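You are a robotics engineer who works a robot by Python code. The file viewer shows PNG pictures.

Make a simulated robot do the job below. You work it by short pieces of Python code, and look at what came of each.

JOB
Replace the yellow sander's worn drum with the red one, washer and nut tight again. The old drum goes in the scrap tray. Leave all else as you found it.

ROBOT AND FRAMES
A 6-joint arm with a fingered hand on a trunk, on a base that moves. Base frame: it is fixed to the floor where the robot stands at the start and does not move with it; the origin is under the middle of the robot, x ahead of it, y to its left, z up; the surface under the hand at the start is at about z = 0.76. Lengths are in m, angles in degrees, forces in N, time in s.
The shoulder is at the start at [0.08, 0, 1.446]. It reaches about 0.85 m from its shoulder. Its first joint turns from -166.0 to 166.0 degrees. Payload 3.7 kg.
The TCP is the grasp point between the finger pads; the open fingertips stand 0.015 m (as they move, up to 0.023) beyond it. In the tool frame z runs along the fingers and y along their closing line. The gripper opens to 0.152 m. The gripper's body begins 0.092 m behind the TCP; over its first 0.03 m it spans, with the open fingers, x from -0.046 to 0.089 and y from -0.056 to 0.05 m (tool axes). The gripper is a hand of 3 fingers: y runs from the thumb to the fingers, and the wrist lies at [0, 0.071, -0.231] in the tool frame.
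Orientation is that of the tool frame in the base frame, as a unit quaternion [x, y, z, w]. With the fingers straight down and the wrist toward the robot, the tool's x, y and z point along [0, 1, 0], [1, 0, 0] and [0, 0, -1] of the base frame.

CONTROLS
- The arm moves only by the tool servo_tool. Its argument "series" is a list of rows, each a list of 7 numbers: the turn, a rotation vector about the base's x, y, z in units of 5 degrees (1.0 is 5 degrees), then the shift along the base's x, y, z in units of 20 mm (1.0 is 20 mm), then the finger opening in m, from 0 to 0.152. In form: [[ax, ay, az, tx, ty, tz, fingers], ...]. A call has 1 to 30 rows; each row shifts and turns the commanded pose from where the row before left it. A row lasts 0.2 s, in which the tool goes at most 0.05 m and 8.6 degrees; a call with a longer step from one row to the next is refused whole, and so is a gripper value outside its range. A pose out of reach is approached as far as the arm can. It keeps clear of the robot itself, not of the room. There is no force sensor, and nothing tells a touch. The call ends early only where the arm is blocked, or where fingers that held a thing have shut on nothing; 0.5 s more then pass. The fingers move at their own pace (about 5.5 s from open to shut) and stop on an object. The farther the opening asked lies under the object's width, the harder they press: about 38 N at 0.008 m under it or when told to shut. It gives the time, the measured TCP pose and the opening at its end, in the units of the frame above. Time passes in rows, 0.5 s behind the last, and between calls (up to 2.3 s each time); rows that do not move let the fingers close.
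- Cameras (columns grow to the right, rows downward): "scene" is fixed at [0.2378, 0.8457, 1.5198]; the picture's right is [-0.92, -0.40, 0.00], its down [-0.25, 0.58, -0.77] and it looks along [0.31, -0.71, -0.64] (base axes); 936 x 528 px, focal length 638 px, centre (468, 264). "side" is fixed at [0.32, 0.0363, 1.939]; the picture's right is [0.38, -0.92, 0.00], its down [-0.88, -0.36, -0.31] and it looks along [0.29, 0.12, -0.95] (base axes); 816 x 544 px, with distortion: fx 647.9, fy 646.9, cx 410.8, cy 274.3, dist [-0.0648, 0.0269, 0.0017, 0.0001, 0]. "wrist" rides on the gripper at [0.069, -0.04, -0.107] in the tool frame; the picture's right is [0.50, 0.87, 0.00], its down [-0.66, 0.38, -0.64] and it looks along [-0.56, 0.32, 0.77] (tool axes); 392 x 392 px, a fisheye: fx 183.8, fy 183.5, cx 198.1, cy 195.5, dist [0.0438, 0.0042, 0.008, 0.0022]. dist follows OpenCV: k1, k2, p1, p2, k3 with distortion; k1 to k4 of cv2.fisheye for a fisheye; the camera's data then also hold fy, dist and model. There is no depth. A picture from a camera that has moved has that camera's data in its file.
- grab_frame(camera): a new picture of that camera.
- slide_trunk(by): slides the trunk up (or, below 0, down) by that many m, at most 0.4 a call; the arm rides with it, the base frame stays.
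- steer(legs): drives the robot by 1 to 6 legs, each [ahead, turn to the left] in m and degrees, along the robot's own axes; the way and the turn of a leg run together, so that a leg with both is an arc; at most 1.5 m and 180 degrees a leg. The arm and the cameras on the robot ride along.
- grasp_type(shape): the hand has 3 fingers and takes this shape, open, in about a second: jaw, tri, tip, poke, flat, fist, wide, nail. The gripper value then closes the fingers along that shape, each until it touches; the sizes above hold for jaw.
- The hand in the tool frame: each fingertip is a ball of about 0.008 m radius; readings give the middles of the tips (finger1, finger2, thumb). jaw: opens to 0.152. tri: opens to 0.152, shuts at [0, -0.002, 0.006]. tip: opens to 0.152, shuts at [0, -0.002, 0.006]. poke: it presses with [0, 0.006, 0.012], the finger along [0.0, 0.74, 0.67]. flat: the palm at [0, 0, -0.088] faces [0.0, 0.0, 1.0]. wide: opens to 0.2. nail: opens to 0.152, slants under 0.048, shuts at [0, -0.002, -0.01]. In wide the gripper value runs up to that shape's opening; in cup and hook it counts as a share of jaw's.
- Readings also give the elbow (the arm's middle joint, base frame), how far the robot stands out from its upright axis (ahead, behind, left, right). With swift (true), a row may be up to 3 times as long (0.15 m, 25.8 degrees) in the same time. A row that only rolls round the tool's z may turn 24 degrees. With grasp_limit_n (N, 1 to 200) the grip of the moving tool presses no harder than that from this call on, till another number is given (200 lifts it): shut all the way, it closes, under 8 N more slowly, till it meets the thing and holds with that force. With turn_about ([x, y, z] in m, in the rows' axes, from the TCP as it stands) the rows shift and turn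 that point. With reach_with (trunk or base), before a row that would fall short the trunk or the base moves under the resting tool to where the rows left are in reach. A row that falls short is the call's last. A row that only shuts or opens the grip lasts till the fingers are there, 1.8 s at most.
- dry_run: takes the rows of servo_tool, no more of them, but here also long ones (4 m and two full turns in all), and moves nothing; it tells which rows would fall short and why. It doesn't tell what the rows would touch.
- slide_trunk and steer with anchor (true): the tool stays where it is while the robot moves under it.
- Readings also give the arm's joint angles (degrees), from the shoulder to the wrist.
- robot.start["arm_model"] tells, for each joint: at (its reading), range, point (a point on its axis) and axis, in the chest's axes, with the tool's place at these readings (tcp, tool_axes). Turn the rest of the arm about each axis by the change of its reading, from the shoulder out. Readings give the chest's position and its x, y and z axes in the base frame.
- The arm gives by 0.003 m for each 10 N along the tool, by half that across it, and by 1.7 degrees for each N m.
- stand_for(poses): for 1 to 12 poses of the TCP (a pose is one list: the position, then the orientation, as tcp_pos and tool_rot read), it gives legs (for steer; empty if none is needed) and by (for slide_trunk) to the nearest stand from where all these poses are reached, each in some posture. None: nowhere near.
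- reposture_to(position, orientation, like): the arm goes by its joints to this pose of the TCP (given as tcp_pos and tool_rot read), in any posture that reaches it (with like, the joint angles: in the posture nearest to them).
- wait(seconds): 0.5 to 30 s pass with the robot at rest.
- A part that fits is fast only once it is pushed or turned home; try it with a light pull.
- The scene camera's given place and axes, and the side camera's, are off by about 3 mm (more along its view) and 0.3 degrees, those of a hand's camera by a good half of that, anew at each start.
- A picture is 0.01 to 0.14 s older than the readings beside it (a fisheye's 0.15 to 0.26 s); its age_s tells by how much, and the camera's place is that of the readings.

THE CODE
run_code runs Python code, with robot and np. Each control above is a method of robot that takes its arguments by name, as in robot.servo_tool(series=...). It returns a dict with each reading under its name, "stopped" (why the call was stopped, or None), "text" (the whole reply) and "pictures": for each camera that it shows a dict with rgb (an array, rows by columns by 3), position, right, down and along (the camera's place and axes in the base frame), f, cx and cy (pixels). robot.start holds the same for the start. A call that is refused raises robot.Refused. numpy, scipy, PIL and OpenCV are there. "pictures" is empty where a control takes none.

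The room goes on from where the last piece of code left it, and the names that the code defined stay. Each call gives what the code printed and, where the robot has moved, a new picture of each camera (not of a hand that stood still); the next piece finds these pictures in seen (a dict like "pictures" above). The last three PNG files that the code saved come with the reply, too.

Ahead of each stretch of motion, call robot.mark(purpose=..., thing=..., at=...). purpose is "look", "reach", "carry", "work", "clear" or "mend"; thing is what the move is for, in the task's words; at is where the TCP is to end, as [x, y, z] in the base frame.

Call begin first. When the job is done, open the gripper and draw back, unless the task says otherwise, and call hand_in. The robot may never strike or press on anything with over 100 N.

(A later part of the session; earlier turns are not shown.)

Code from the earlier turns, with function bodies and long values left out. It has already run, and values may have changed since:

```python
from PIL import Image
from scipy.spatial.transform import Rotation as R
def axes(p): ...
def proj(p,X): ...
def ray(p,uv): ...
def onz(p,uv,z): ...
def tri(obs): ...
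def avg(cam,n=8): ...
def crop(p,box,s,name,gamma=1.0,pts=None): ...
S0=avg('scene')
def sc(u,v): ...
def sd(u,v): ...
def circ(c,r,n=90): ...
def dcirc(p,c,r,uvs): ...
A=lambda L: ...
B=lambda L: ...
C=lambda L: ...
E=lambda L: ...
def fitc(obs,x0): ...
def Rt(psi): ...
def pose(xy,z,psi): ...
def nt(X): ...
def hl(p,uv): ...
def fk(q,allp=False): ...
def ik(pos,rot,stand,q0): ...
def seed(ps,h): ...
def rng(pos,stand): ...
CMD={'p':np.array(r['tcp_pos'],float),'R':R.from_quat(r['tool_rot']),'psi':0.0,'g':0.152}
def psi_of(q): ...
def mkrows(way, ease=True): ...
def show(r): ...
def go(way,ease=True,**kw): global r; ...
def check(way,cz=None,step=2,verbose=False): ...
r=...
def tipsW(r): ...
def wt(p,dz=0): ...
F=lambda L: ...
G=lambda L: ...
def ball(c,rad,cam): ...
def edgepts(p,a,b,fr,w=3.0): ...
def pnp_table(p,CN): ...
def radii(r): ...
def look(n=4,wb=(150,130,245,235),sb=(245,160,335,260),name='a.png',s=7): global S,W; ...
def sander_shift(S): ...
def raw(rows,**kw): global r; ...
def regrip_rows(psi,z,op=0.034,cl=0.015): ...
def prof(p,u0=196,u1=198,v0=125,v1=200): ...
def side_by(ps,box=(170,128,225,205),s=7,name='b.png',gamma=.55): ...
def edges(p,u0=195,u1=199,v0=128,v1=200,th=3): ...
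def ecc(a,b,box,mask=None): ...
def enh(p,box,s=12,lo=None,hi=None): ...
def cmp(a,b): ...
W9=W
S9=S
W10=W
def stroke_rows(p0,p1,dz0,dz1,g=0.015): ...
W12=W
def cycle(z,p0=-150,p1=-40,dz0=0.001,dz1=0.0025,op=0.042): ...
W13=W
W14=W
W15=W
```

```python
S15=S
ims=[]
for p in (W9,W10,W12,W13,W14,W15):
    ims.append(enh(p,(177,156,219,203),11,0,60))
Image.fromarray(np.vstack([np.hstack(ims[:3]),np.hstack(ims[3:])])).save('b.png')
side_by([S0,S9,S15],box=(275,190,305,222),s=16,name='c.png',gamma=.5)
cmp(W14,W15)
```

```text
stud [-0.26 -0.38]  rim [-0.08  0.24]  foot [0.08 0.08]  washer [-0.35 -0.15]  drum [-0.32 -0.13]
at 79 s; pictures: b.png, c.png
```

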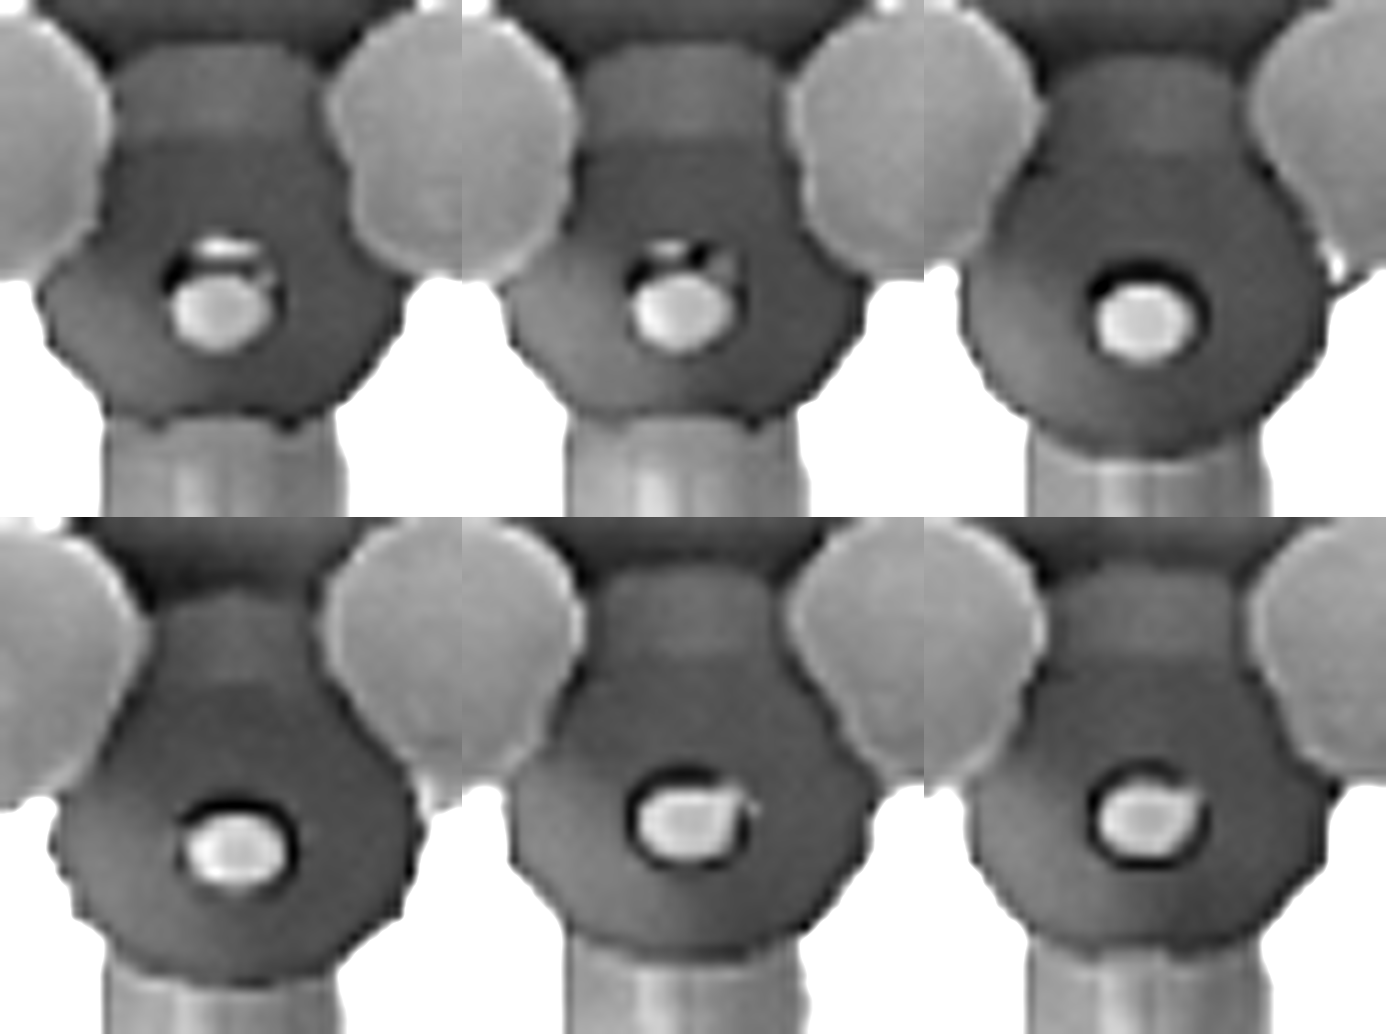

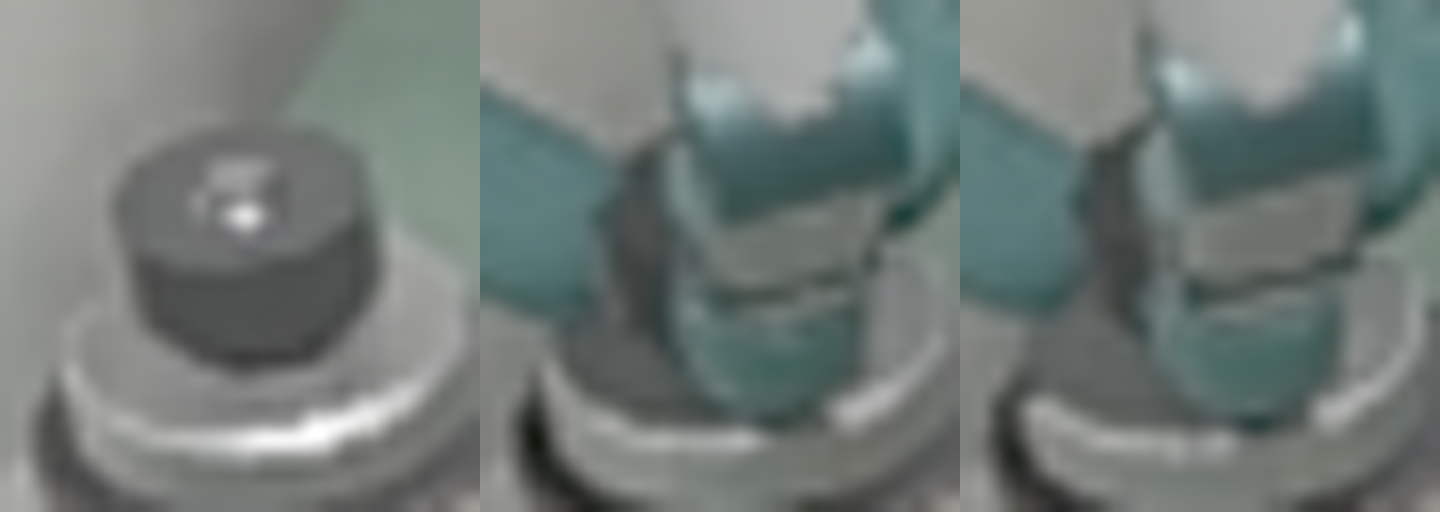

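```python
AX=np.array([0.8340,0.1842]);NST=5;zc=0.9505
for k in range(2):
    cycle(zc,op=0.046,dz0=0.0005,dz1=0.0025);NST+=1;zc+=0.0005;print(radii(r));look();print(edges(W,v1=204));cmp(W15,W)
    if r['stopped'] or r['tcp_pos'][2]-CMD['p'][2]>-0.0025: break
print(NST)
```

```text
t 86.2 tcp [0.8317 0.184  0.9494] err [-2.3 -0.2 -4.1] psi -39.8 (cmd -40.0) tilt [0.06 0.15] open 0.0253 stopped None
   tips [[0.0155, 0.0091, 0.0056], [-0.0145, 0.0094, 0.0053], [-0.0005, -0.0181, 0.0048]] q [-14.4, 52.7, 0.0, 39.0, 34.7, -113.3, 62.1] chest [0.2687, 0.0005, 1.3849]
(array([18. , 17.3, 18.1]), array([0. , 0.5]))
[(134.74, -46), (137.23, -11), (141.51, 11), (145.41, 40), (147.32, -63), (155.43, -4), (157.92, -4), (160.14, 14), (168.43, -5), (179.45, 30), (186.66, -42), (196.56, 25)]
stud [ 0.17 -0.47]  rim [-1.13 -0.19]  foot [ 0.8  -0.19]  washer [ 0.19 -0.55]  drum [ 0.05 -0.58]
t 93.7 tcp [0.8327 0.1841 0.9477] err [-1.3 -0.1 -6.3] psi -39.9 (cmd -40.0) tilt [-0.25  0.26] open 0.0228 stopped None
   tips [[0.0155, 0.0091, 0.0056], [-0.0145, 0.0094, 0.0053], [0.0001, -0.0169, 0.0046]] q [-14.4, 52.6, 0.0, 39.1, 35.0, -113.3, 62.1] chest [0.2686, 0.0008, 1.3861]
(array([18. , 17.3, 16.9]), array([0.6, 0. ]))
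[(136.14, -38), (138.79, -4), (143.01, 13), (146.63, 58), (149.06, -51), (157.93, -5), (162.44, 10), (170.66, -5), (181.59, 22), (187.92, -54), (190.07, 15), (198.79, 25)]
stud [-0.41  1.05]  rim [0.02 0.84]  foot [0.35 0.86]  washer [0.63 0.79]  drum [0.46 0.72]
7
at 94 s; pictures: scene, wrist, side, a.png
```

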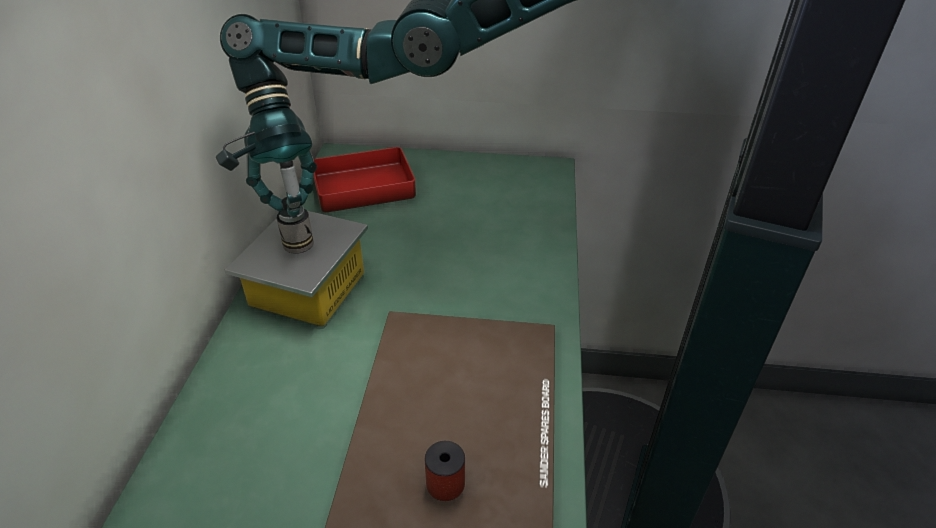

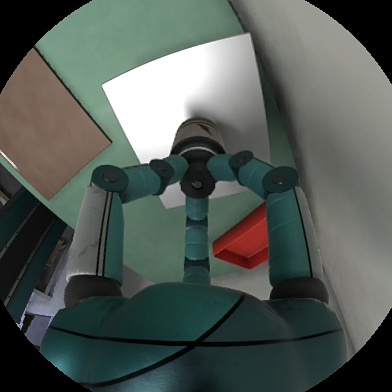

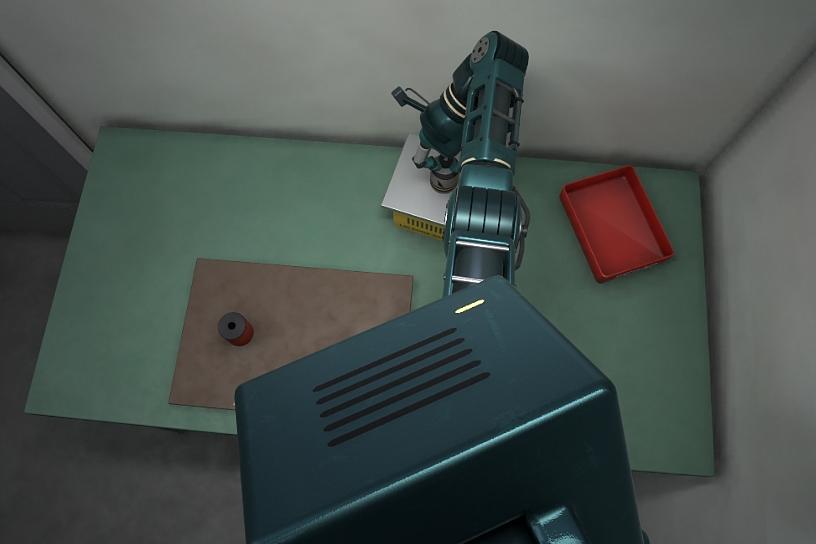

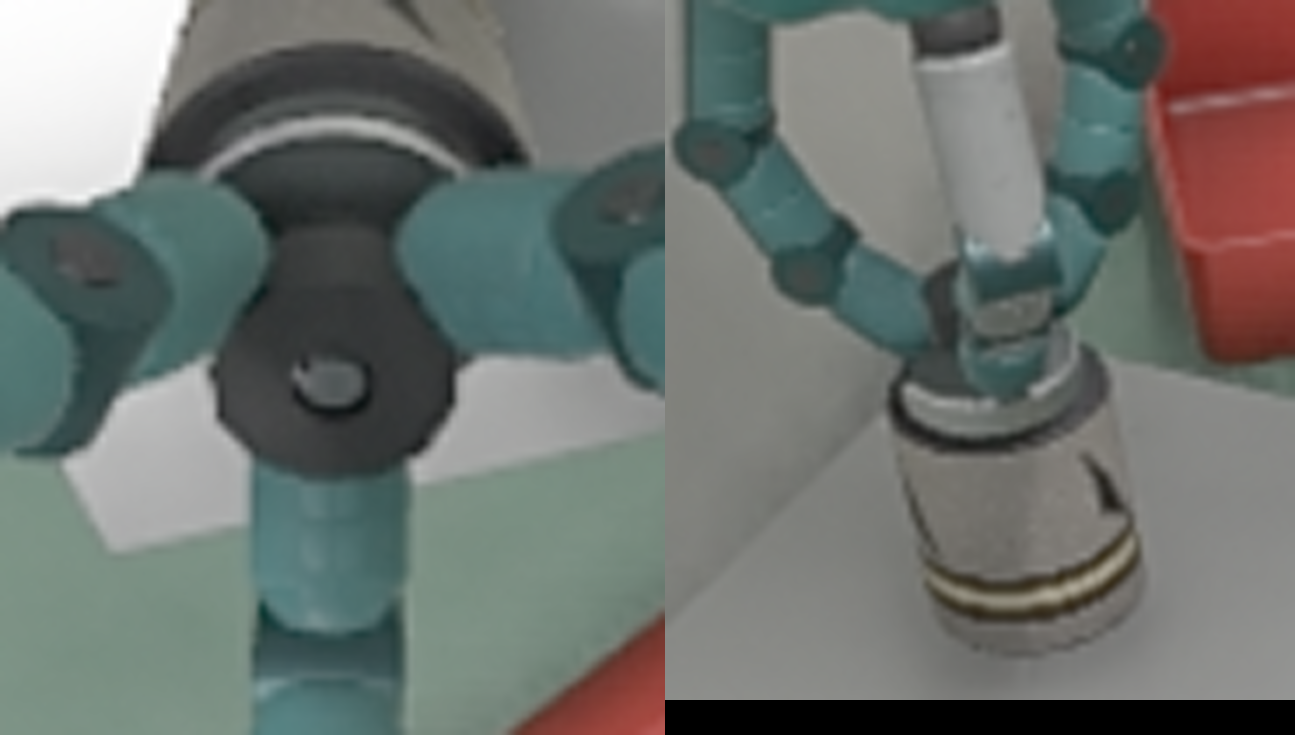

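```python
zc=0.9525
for k in range(3):
    cycle(zc,op=0.045,dz0=0.0005,dz1=0.002);NST+=1;zc+=0.0005;print(radii(r));look();print(edges(W,v1=204))
    if r['stopped'] or r['tcp_pos'][2]-CMD['p'][2]>-0.0025: break
print(NST,sander_shift(S))
```

```text
t 101.4 tcp [0.8321 0.1833 0.9494] err [-1.9 -0.9 -5.6] psi -39.7 (cmd -40.0) tilt [-0.04  0.36] open 0.0215 stopped None
   tips [[0.0157, 0.0091, 0.0053], [-0.0145, 0.0094, 0.0053], [0.0001, -0.0169, 0.0046]] q [-14.4, 52.8, 0.0, 39.0, 34.9, -113.6, 62.0] chest [0.2683, 0.0007, 1.3861]
(array([18.1, 17.3, 16.9]), array([0.7, 0.1]))
[(134.69, -39), (137.0, -19), (141.43, 22), (144.88, 72), (147.15, -70), (155.3, -4), (160.27, 15), (168.52, -4), (179.11, 20), (185.69, -53), (187.83, 33), (196.52, 21)]
t 109.0 tcp [0.832  0.1836 0.9491] err [-2.  -0.6 -6.4] psi -39.9 (cmd -40.0) tilt [-0.3   0.11] open 0.0212 stopped None
   tips [[0.0156, 0.009, 0.0045], [-0.0145, 0.0094, 0.0053], [0.0003, -0.0169, 0.0063]] q [-14.4, 52.7, 0.0, 39.2, 35.0, -113.6, 62.3] chest [0.269, 0.0008, 1.3861]
(array([18. , 17.3, 16.9]), array([0.7, 0. ]))
[(134.92, -31), (137.66, -8), (141.75, 12), (145.68, 53), (147.76, -41), (156.03, -5), (161.27, 14), (169.57, -6), (179.47, 18), (186.68, -47), (188.77, 24), (197.7, 29)]
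t 116.7 tcp [0.8321 0.1835 0.9494] err [-1.9 -0.7 -6.6] psi -39.9 (cmd -40.0) tilt [0.06 0.15] open 0.0249 stopped None
   tips [[0.0156, 0.009, 0.0045], [-0.0145, 0.0094, 0.0053], [-0.0001, -0.0167, 0.0039]] q [-14.5, 52.7, 0.0, 39.3, 34.7, -113.5, 62.3] chest [0.2682, 0.0006, 1.3861]
(array([18. , 17.3, 16.7]), array([ 0.8, -0.1]))
[(134.75, -48), (141.45, 10), (145.15, 66), (147.3, -74), (155.97, -5), (157.93, -4), (161.26, 15), (169.61, -6), (179.42, 9), (186.08, -29), (188.72, 21), (197.68, 31)]
10 [[-0.27, -0.1], [-0.08, -0.02], [-0.03, -0.34]]
at 117 s; pictures: scene, wrist, side, a.png
```

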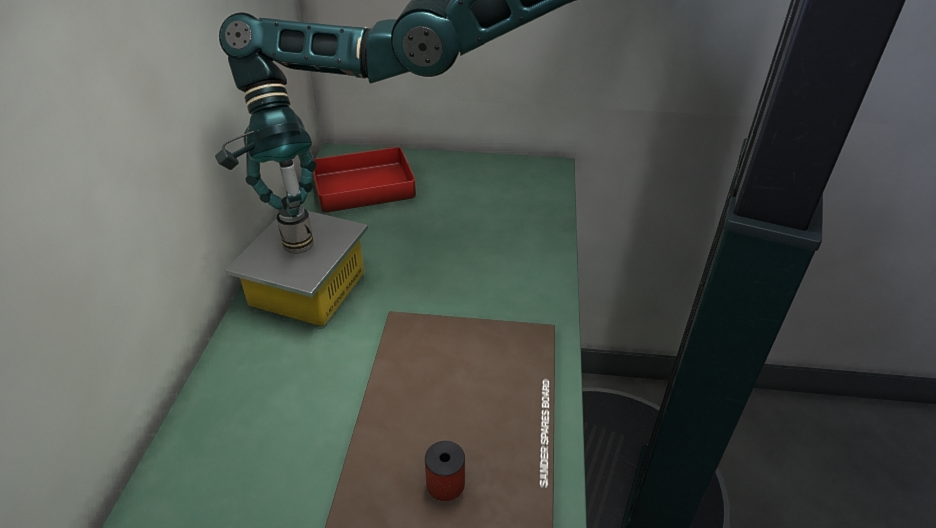

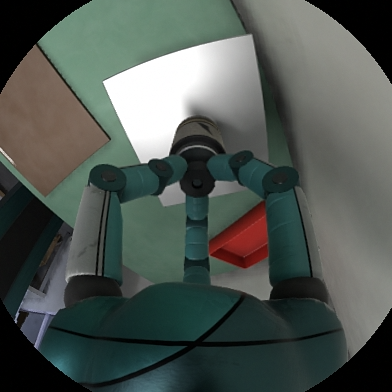

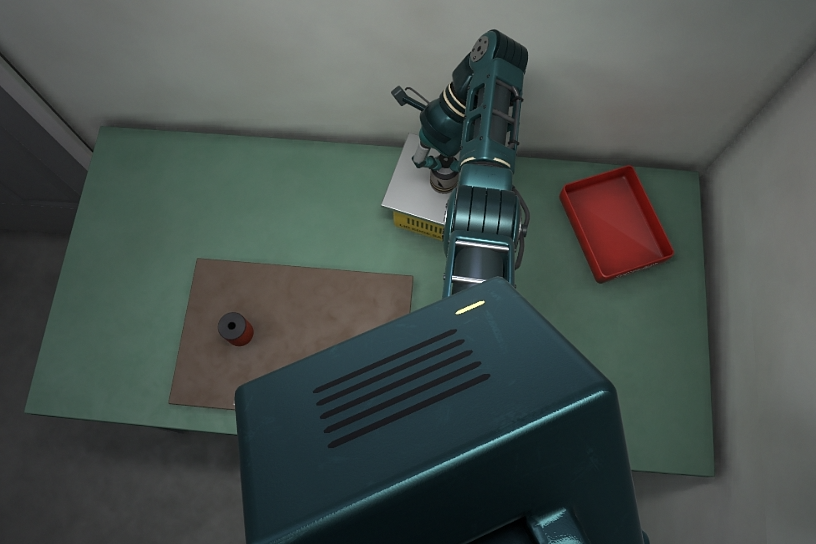

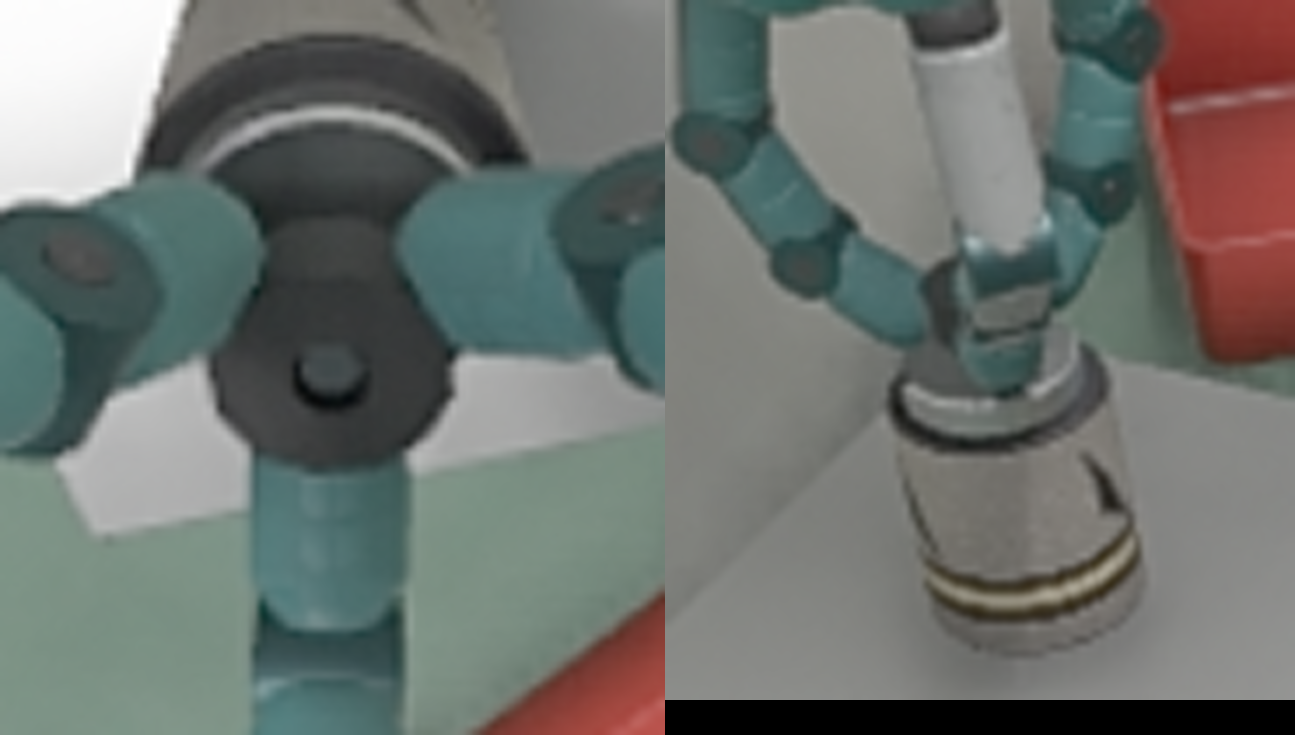

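```python
def Rl(psi,lean): return Rt(psi)*R.from_euler('x',lean,degrees=True)
print([Rl(0,l).apply([0,.071,-.231]) for l in (-10,10)])
for lean in (-7,-9,-11):
    for cz in (1.41,1.425,1.44):
        o=[]
        for ps in (-148,-120,-60,-30,0,21,45,70,100,160,190):
            s=seed(ps,21);s[0]=-21;s[1]=40;s[3]=60
            q,e=ik([*AX,.953],Rl(ps,lean),(0.269,0,0,cz),s);o.append((ps,int(q[3]),int(q[5]),int(q[6]),round(float(e),3)))
        print(lean,cz,o)
```

```text
[array([0.0298, 0.    , 0.2398]), array([0.11  , 0.    , 0.2152])]
-7 1.41 [(-148, 74, -75, 167, 0.0), (-120, 70, -81, 139, 0.0), (-60, 53, -103, 82, 0.0), (-30, 41, -113, 53, 0.0), (0, 26, -114, 21, 0.011), (21, 23, -114, 0, 0.009), (45, 27, -114, -24, 0.011), (70, 41, -113, -51, 0.0), (100, 52, -104, -81, 0.0), (160, 70, -81, -137, 0.0), (190, 74, -75, -168, 0.0)]
-7 1.425 [(-148, 71, -72, 167, 0.0), (-120, 68, -78, 137, 0.0), (-60, 50, -101, 80, 0.0), (-30, 36, -109, 51, 0.0), (0, 21, -110, 20, 0.0), (21, 13, -107, 0, 0.003), (45, 23, -110, -23, 0.0), (70, 36, -109, -49, 0.0), (100, 49, -101, -79, 0.0), (160, 67, -78, -136, 0.0), (190, 71, -72, -168, 0.0)]
-7 1.44 [(-148, 68, -69, 167, 0.0), (-120, 65, -75, 136, 0.0), (-60, 45, -98, 78, 0.0), (-30, 30, -104, 49, 0.0), (0, 13, -104, 19, 0.015), (21, 13, -105, 0, 0.022), (45, 13, -103, -22, 0.012), (70, 29, -105, -47, 0.0), (100, 45, -98, -77, 0.0), (160, 65, -76, -135, 0.0), (190, 68, -69, -167, 0.0)]
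-9 1.41 [(-148, 71, -76, 168, 0.0), (-120, 68, -81, 139, 0.0), (-60, 54, -103, 83, 0.0), (-30, 46, -113, 54, 0.0), (0, 28, -114, 21, 0.032), (21, 25, -114, 0, 0.032), (45, 30, -114, -25, 0.031), (70, 45, -114, -52, 0.0), (100, 54, -104, -81, 0.0), (160, 68, -82, -138, 0.0), (190, 71, -76, -168, 0.0)]
-9 1.425 [(-148, 68, -73, 167, 0.0), (-120, 66, -78, 138, 0.0), (-60, 51, -101, 81, 0.0), (-30, 41, -110, 52, 0.0), (0, 33, -114, 21, 0.001), (21, 29, -114, 0, 0.005), (45, 34, -114, -25, 0.0), (70, 41, -110, -50, 0.0), (100, 50, -101, -80, 0.0), (160, 65, -79, -136, 0.0), (190, 68, -73, -168, 0.0)]
-9 1.44 [(-148, 66, -70, 167, 0.0), (-120, 63, -75, 137, 0.0), (-60, 47, -97, 79, 0.0), (-30, 36, -106, 50, 0.0), (0, 25, -109, 20, 0.0), (21, 21, -108, 0, 0.0), (45, 26, -109, -23, 0.0), (70, 35, -106, -49, 0.0), (100, 46, -98, -78, 0.0), (160, 62, -76, -135, 0.0), (190, 66, -70, -167, 0.0)]
-11 1.41 [(-148, 68, -76, 168, 0.0), (-120, 66, -82, 140, 0.0), (-60, 55, -103, 83, 0.0), (-30, 49, -114, 54, 0.0), (0, 31, -114, 22, 0.051), (21, 27, -114, 0, 0.055), (45, 33, -114, -25, 0.049), (70, 49, -114, -53, 0.0), (100, 55, -104, -82, 0.0), (160, 66, -82, -138, 0.0), (190, 68, -76, -168, 0.0)]
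-11 1.425 [(-148, 65, -73, 168, 0.0), (-120, 63, -79, 139, 0.0), (-60, 52, -100, 82, 0.0), (-30, 45, -111, 53, 0.0), (0, 36, -114, 22, 0.018), (21, 32, -114, 0, 0.025), (45, 37, -114, -25, 0.015), (70, 45, -111, -51, 0.0), (100, 52, -101, -80, 0.0), (160, 63, -79, -137, 0.0), (190, 65, -73, -168, 0.0)]
-11 1.44 [(-148, 62, -70, 167, 0.0), (-120, 60, -76, 137, 0.0), (-60, 48, -97, 80, 0.0), (-30, 41, -107, 51, 0.0), (0, 35, -112, 21, 0.0), (21, 33, -113, 0, 0.0), (45, 35, -112, -25, 0.0), (70, 40, -107, -50, 0.0), (100, 48, -98, -79, 0.0), (160, 60, -76, -136, 0.0), (190, 62, -70, -168, 0.0)]
at 117 s; pictures: none, as the robot has not moved
```

```python
def cycle2(z,p0=-150,p1=-38,dz1=0.0025,op=0.044,cl=0.015,**kw):
    d=p0-CMD['psi'];s=np.sign(d);dp=(np.array([*AX,z])-CMD['p'])/.02
    rows=[[0,0,0,0,0,0,op],[0,0,s*8/5,*dp,op]]
    w=np.array([17,21,21,21,16,8.]);w=w/w.sum()*(d-s*8)/5
    rows+=[[0,0,a,0,0,0,op] for a in w]+[[0,0,0,0,0,0,cl]]
    d=p1-p0;s=np.sign(d);w=np.array([8,16,20,20,20,16.]);w=w/w.sum()*(d-s*8)/5
    rows+=[[0,0,a,0,0,0,cl] for a in w]+[[0,0,s*8/5,0,0,dz1/.02,cl]]
    return raw(rows,**kw)
def show(r):
    tp=np.array(r['tcp_pos']);z=R.from_quat(r['tool_rot']).as_matrix()[:,2]
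    print('t',r['clock'],'tcp',tp,'err',((tp-CMD['p'])*1000).round(1),'psi %.1f (%.1f)'%(psi_of(r['tool_rot']),CMD['psi']),'tilt',np.degrees(z[:2]).round(1),'open',r['opening'],'rad',radii(r)[0],'tz',(np.array(r['fingertips'])[:,2]*1000).round(1),'cz',r['chest position'][2],r['stopped'] or '')
zc=0.9535
for k in range(4):
    cycle2(zc);NST+=1;zc+=0.00047;look(3);print('  ',[e[0] for e in edges(W,v1=204,th=5)])
    if r['stopped'] or r['tcp_pos'][2]-CMD['p'][2]>-0.0028: break
print(NST,sander_shift(S))
```

```text
t 122.2 tcp [0.8325 0.1834 0.9474] err [-1.5 -0.8 -8.6] psi -37.9 (-38.0) tilt [0. 0.] open 0.0249 rad [18.  17.  16.7] tz [4.5 4.7 3.9] cz 1.386 
   [134.75, 137.49, 141.76, 145.68, 147.75, 157.06, 162.2, 186.78, 189.47, 198.79]
t 127.8 tcp [0.8332 0.1835 0.9492] err [-0.8 -0.7 -7.3] psi -37.9 (-38.0) tilt [-0.2  0.1] open 0.0262 rad [17.4 17.  16.7] tz [2.9 4.7 3.9] cz 1.386 
   [134.75, 141.5, 145.41, 147.37, 162.11, 186.74, 189.42, 198.76]
t 133.3 tcp [0.8319 0.1853 0.9533] err [-2.1  1.1 -3.6] psi -37.9 (-38.0) tilt [-0.2 -0.1] open 0.0219 rad [18.4 17.4 17.2] tz [5.4 5.1 4.9] cz 1.3861 
   [133.74, 140.41, 144.14, 146.15, 161.0, 162.64, 170.77, 181.55, 183.93, 190.36, 199.17]
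t 138.6 tcp [0.8329 0.1846 0.9533] err [-1.1  0.4 -4.1] psi -37.8 (-38.0) tilt [0.  0.3] open 0.0242 rad [17.8 17.7 17.2] tz [4.5 4.  4.9] cz 1.3861 
   [133.56, 136.0, 139.96, 143.59, 145.57, 160.67, 162.63, 170.9, 181.71, 190.39, 199.25]
14 [[-0.25, -0.08], [-0.09, -0.02], [-0.03, -0.33]]
at 139 s; pictures: scene, wrist, side, a.png
```

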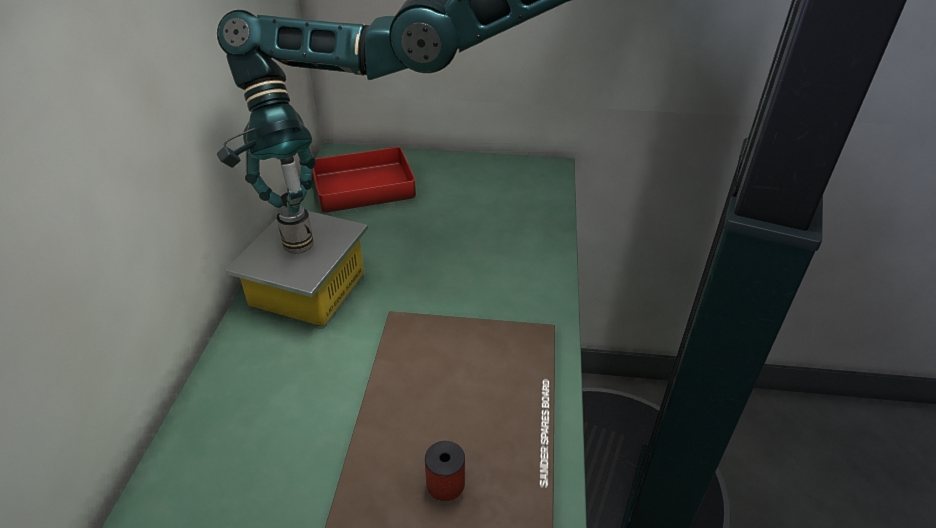

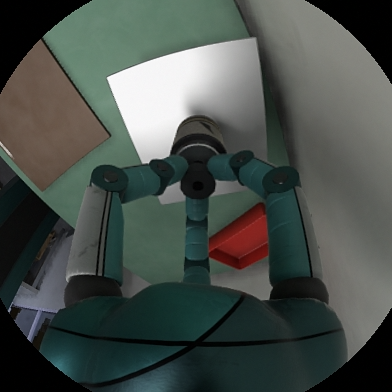

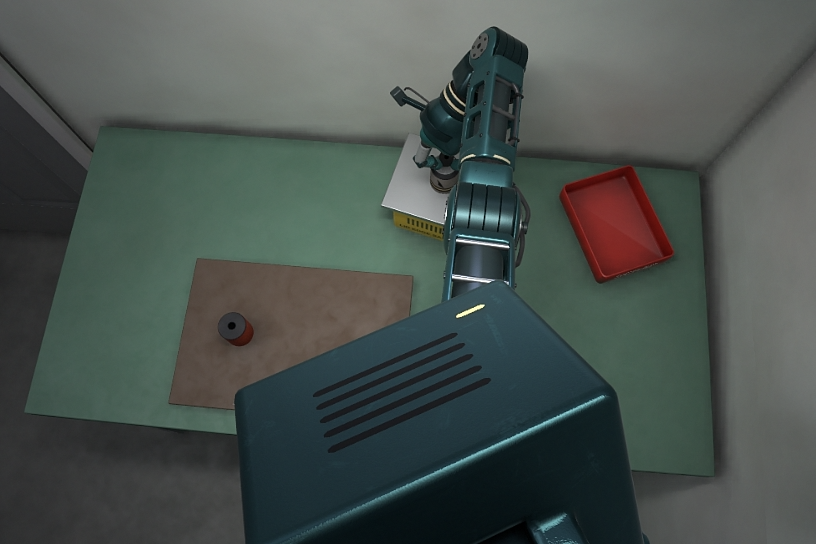

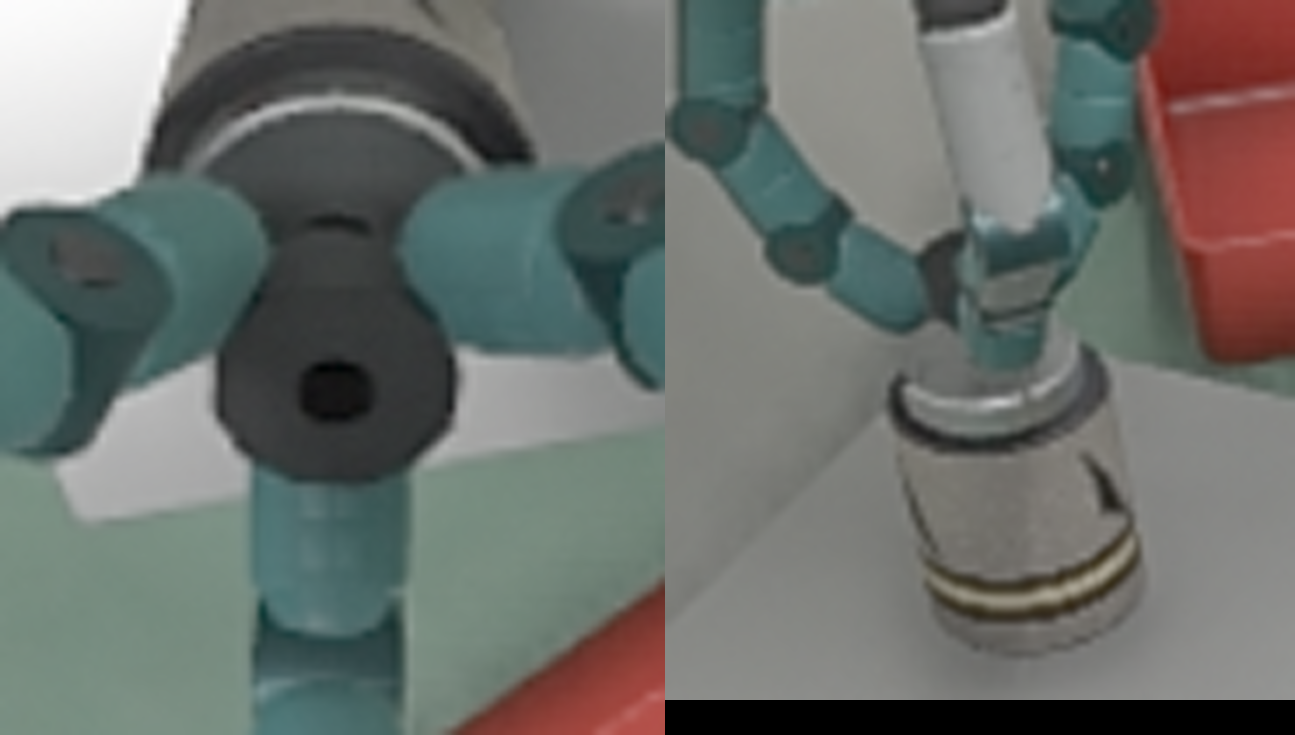

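```python
W16=W
robot.mark(purpose='work',thing='nut',at=[*AX,0.962])
go([(3,*AX,0.962,-46,0.015)],ease=False);look();print([e[0] for e in edges(W,v1=204,th=5)])
```

```text
t 139.6 tcp [0.8317 0.1837 0.9588] err [-2.3 -0.5 -3.2] psi -45.8 (-46.0) tilt [-0.   0.1] open 0.0238 rad [17.8 17.5 17.2] tz [4.5 5.  4.9] cz 1.3861 
[131.29, 133.77, 137.8, 140.95, 143.31, 159.16, 160.79, 162.75, 170.88, 181.52, 190.35, 199.16]
at 140 s; pictures: scene, wrist, side, a.png
```

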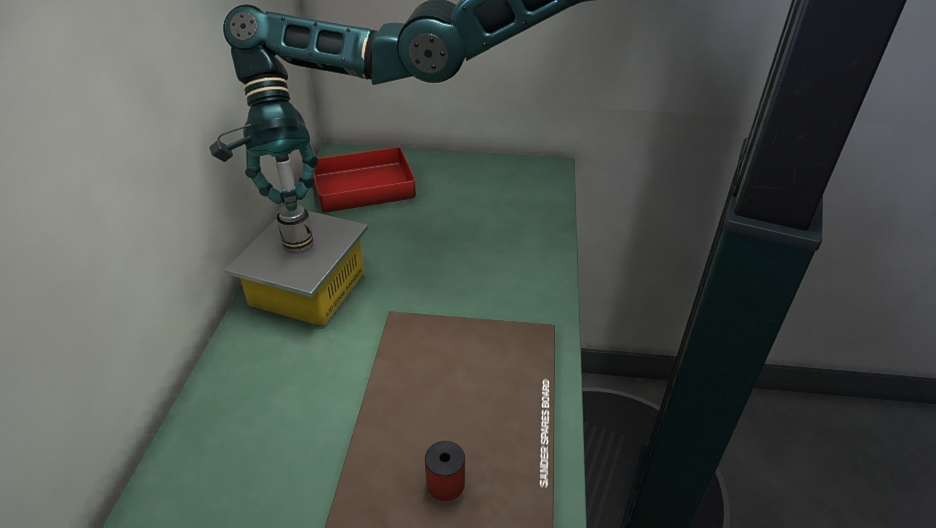

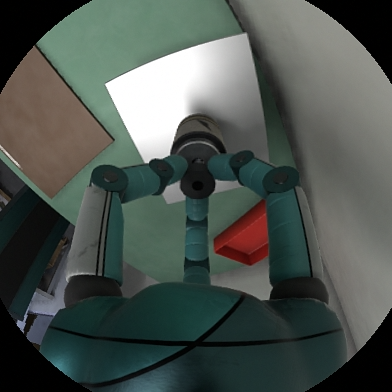

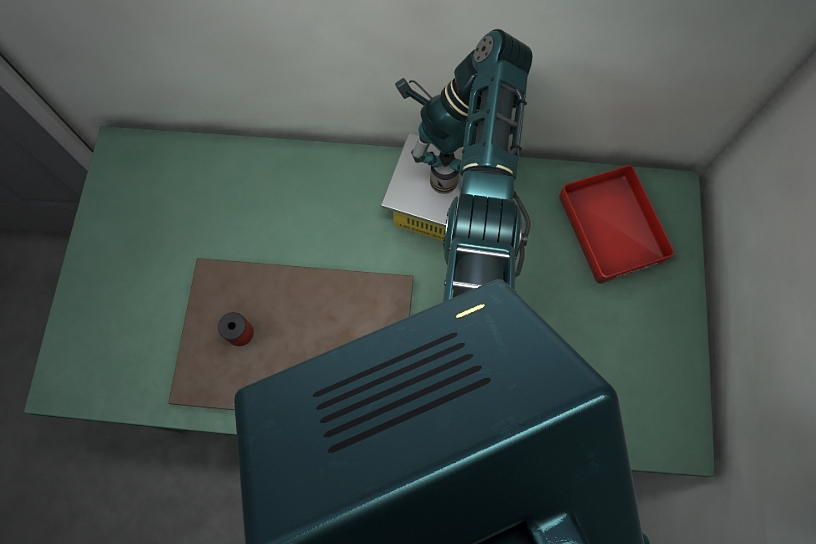

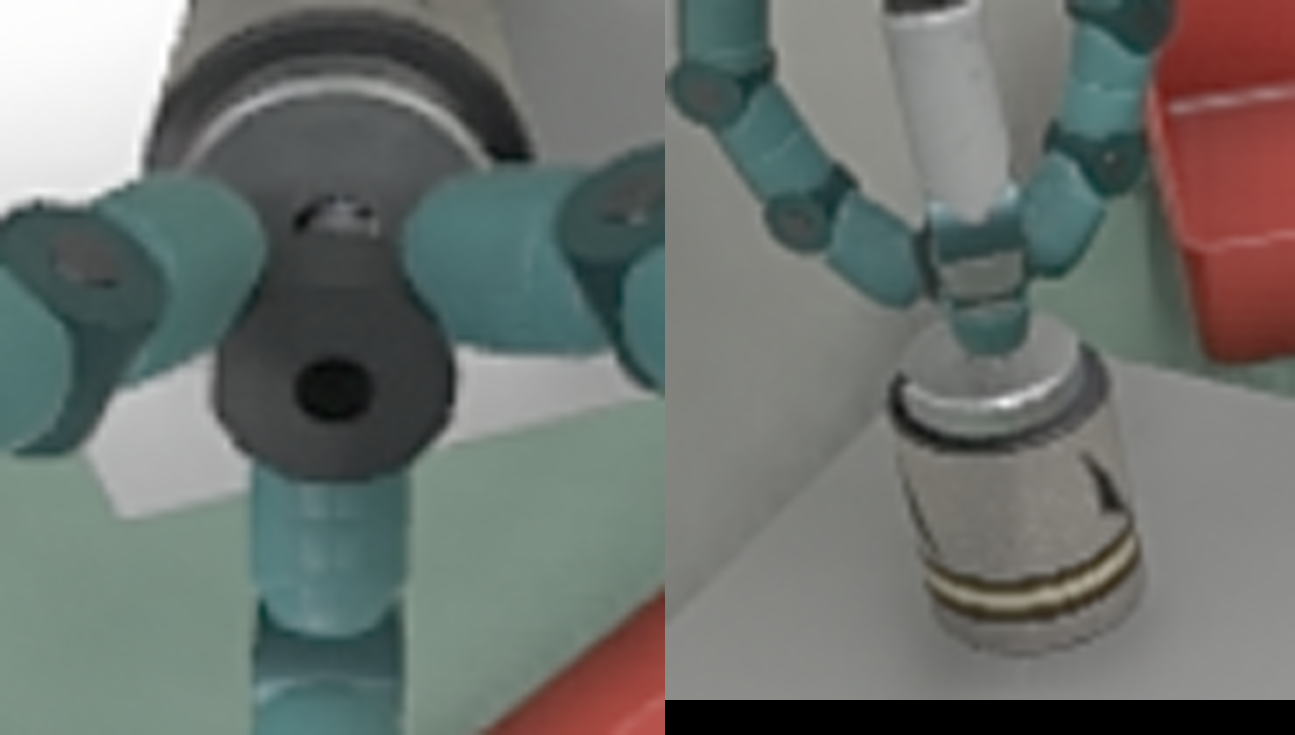

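```python
NP=np.array([0.62,0.215]);WP=np.array([0.595,0.295]);W17=W
way=[(4,*AX,0.985,-64,0.015),(10,0.70,0.205,0.955,-85,0.015),(15,0.625,0.214,0.85,-85,0.015),(19,*NP,0.797,-85,0.015)]
if check(way):
    robot.mark(purpose='carry',thing='nut',at=[*NP,0.779])
    go(way);u,v=proj(S0,[*NP,.78])[0].astype(int);SBN=(u-45,v-60,u+45,v+40);look(sb=SBN);print([e[0] for e in edges(W,v1=204,th=5)]);print(r['joint angles'],W['position'])
```

```text
max step 5.94 0.0308 worst 0.0 min elbow 46
t 143.9 tcp [0.618  0.2146 0.7928] err [-2.  -0.4 -4.2] psi -84.6 (-85.0) tilt [-0.1 -0.2] open 0.0238 rad [17.8 17.6 17.2] tz [4.5 4.2 4.9] cz 1.3861 
[170.75, 181.23, 190.33, 199.17]
[-27.8, 2.7, 0.0, 89.9, 37.3, -78.0, 109.2] [0.6834 0.2623 0.8986]
at 144 s; pictures: scene, wrist, side, a.png
```

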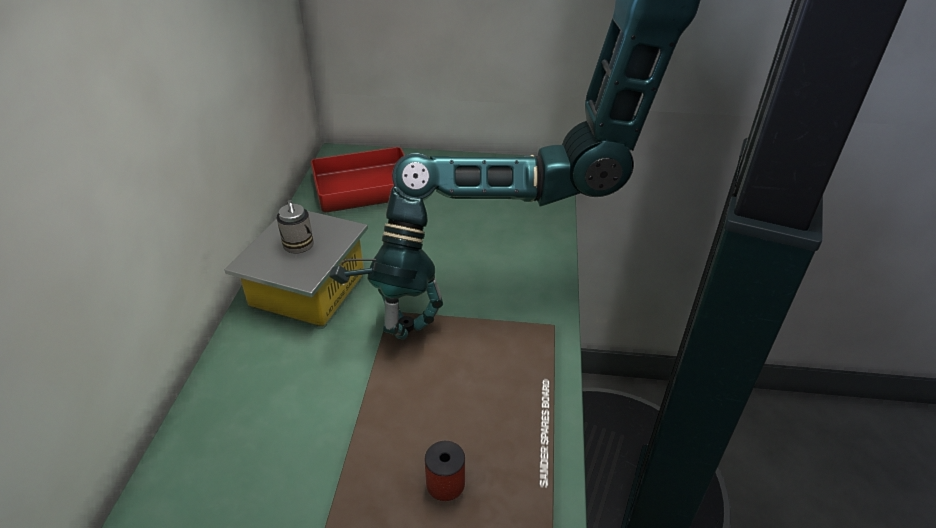

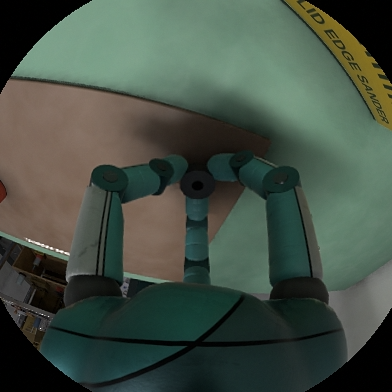

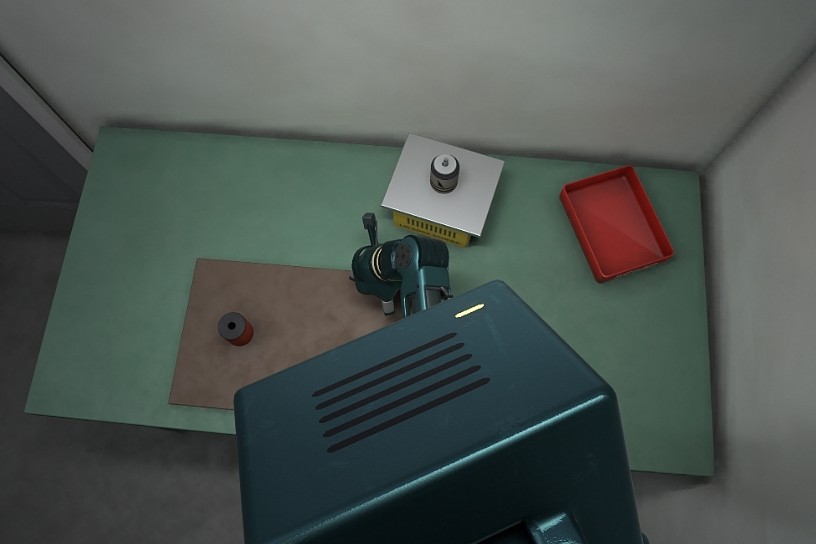

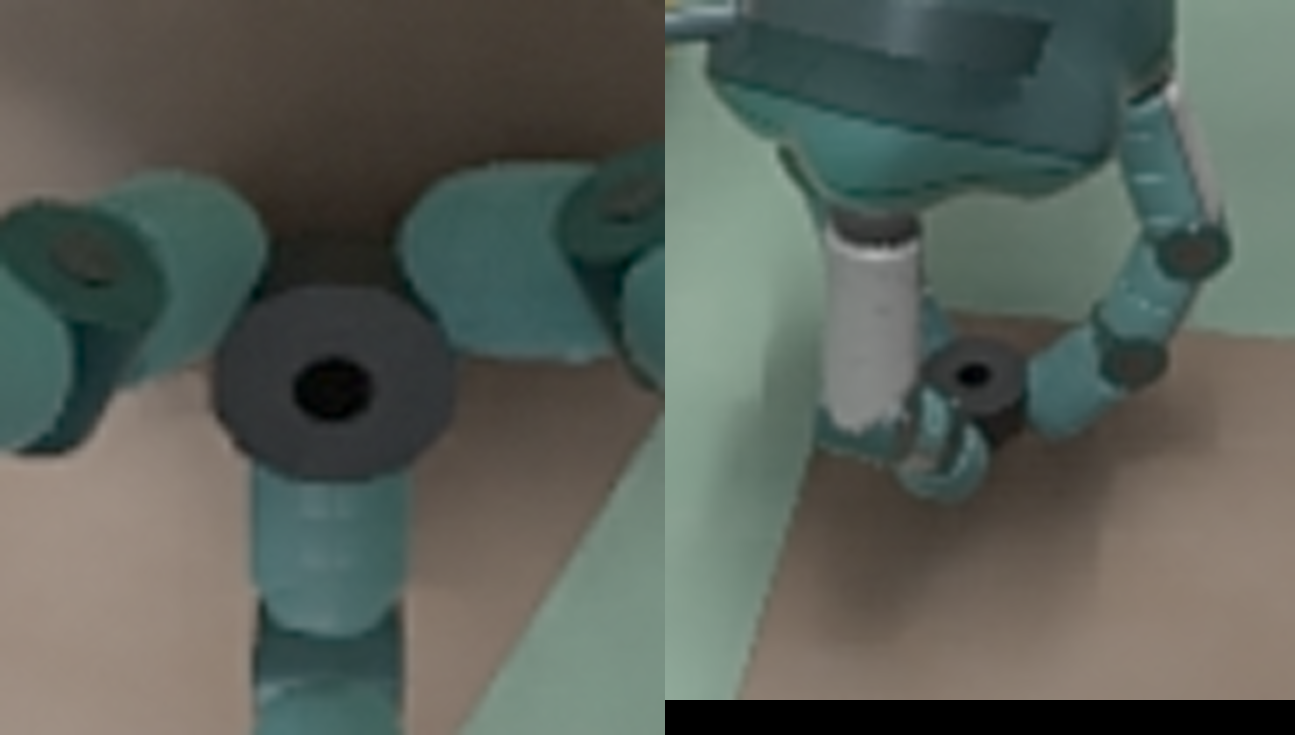

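```python
Ss=avg('scene',6);Ds=avg('side',6)
go([(5,*NP,0.7785,-85,0.015)]);look(sb=SBN);print([e[0] for e in edges(W,v1=204,th=5)]);print(r['joint angles'],W['position'])
a=crop(Ss,(270,190,320,245),14,'b.png',.7);b=crop(Ds,(420,143,470,198),14,'b.png',.7);Image.fromarray(np.hstack([a,b])).save('b.png')
```

```text
t 145.4 tcp [0.6192 0.2145 0.7807] err [-0.8 -0.5  2.2] psi -85.1 (-85.0) tilt [0.2 0.5] open 0.0247 rad [17.3 17.6 16.2] tz [4.4 4.2 4.7] cz 1.3864 
[156.88, 171.01, 181.95, 190.38, 199.29]
[-27.5, 2.8, 0.0, 86.9, 38.1, -75.3, 107.2] [0.6846 0.2604 0.8889]
at 145 s; pictures: scene, wrist, side, a.png, b.png
```

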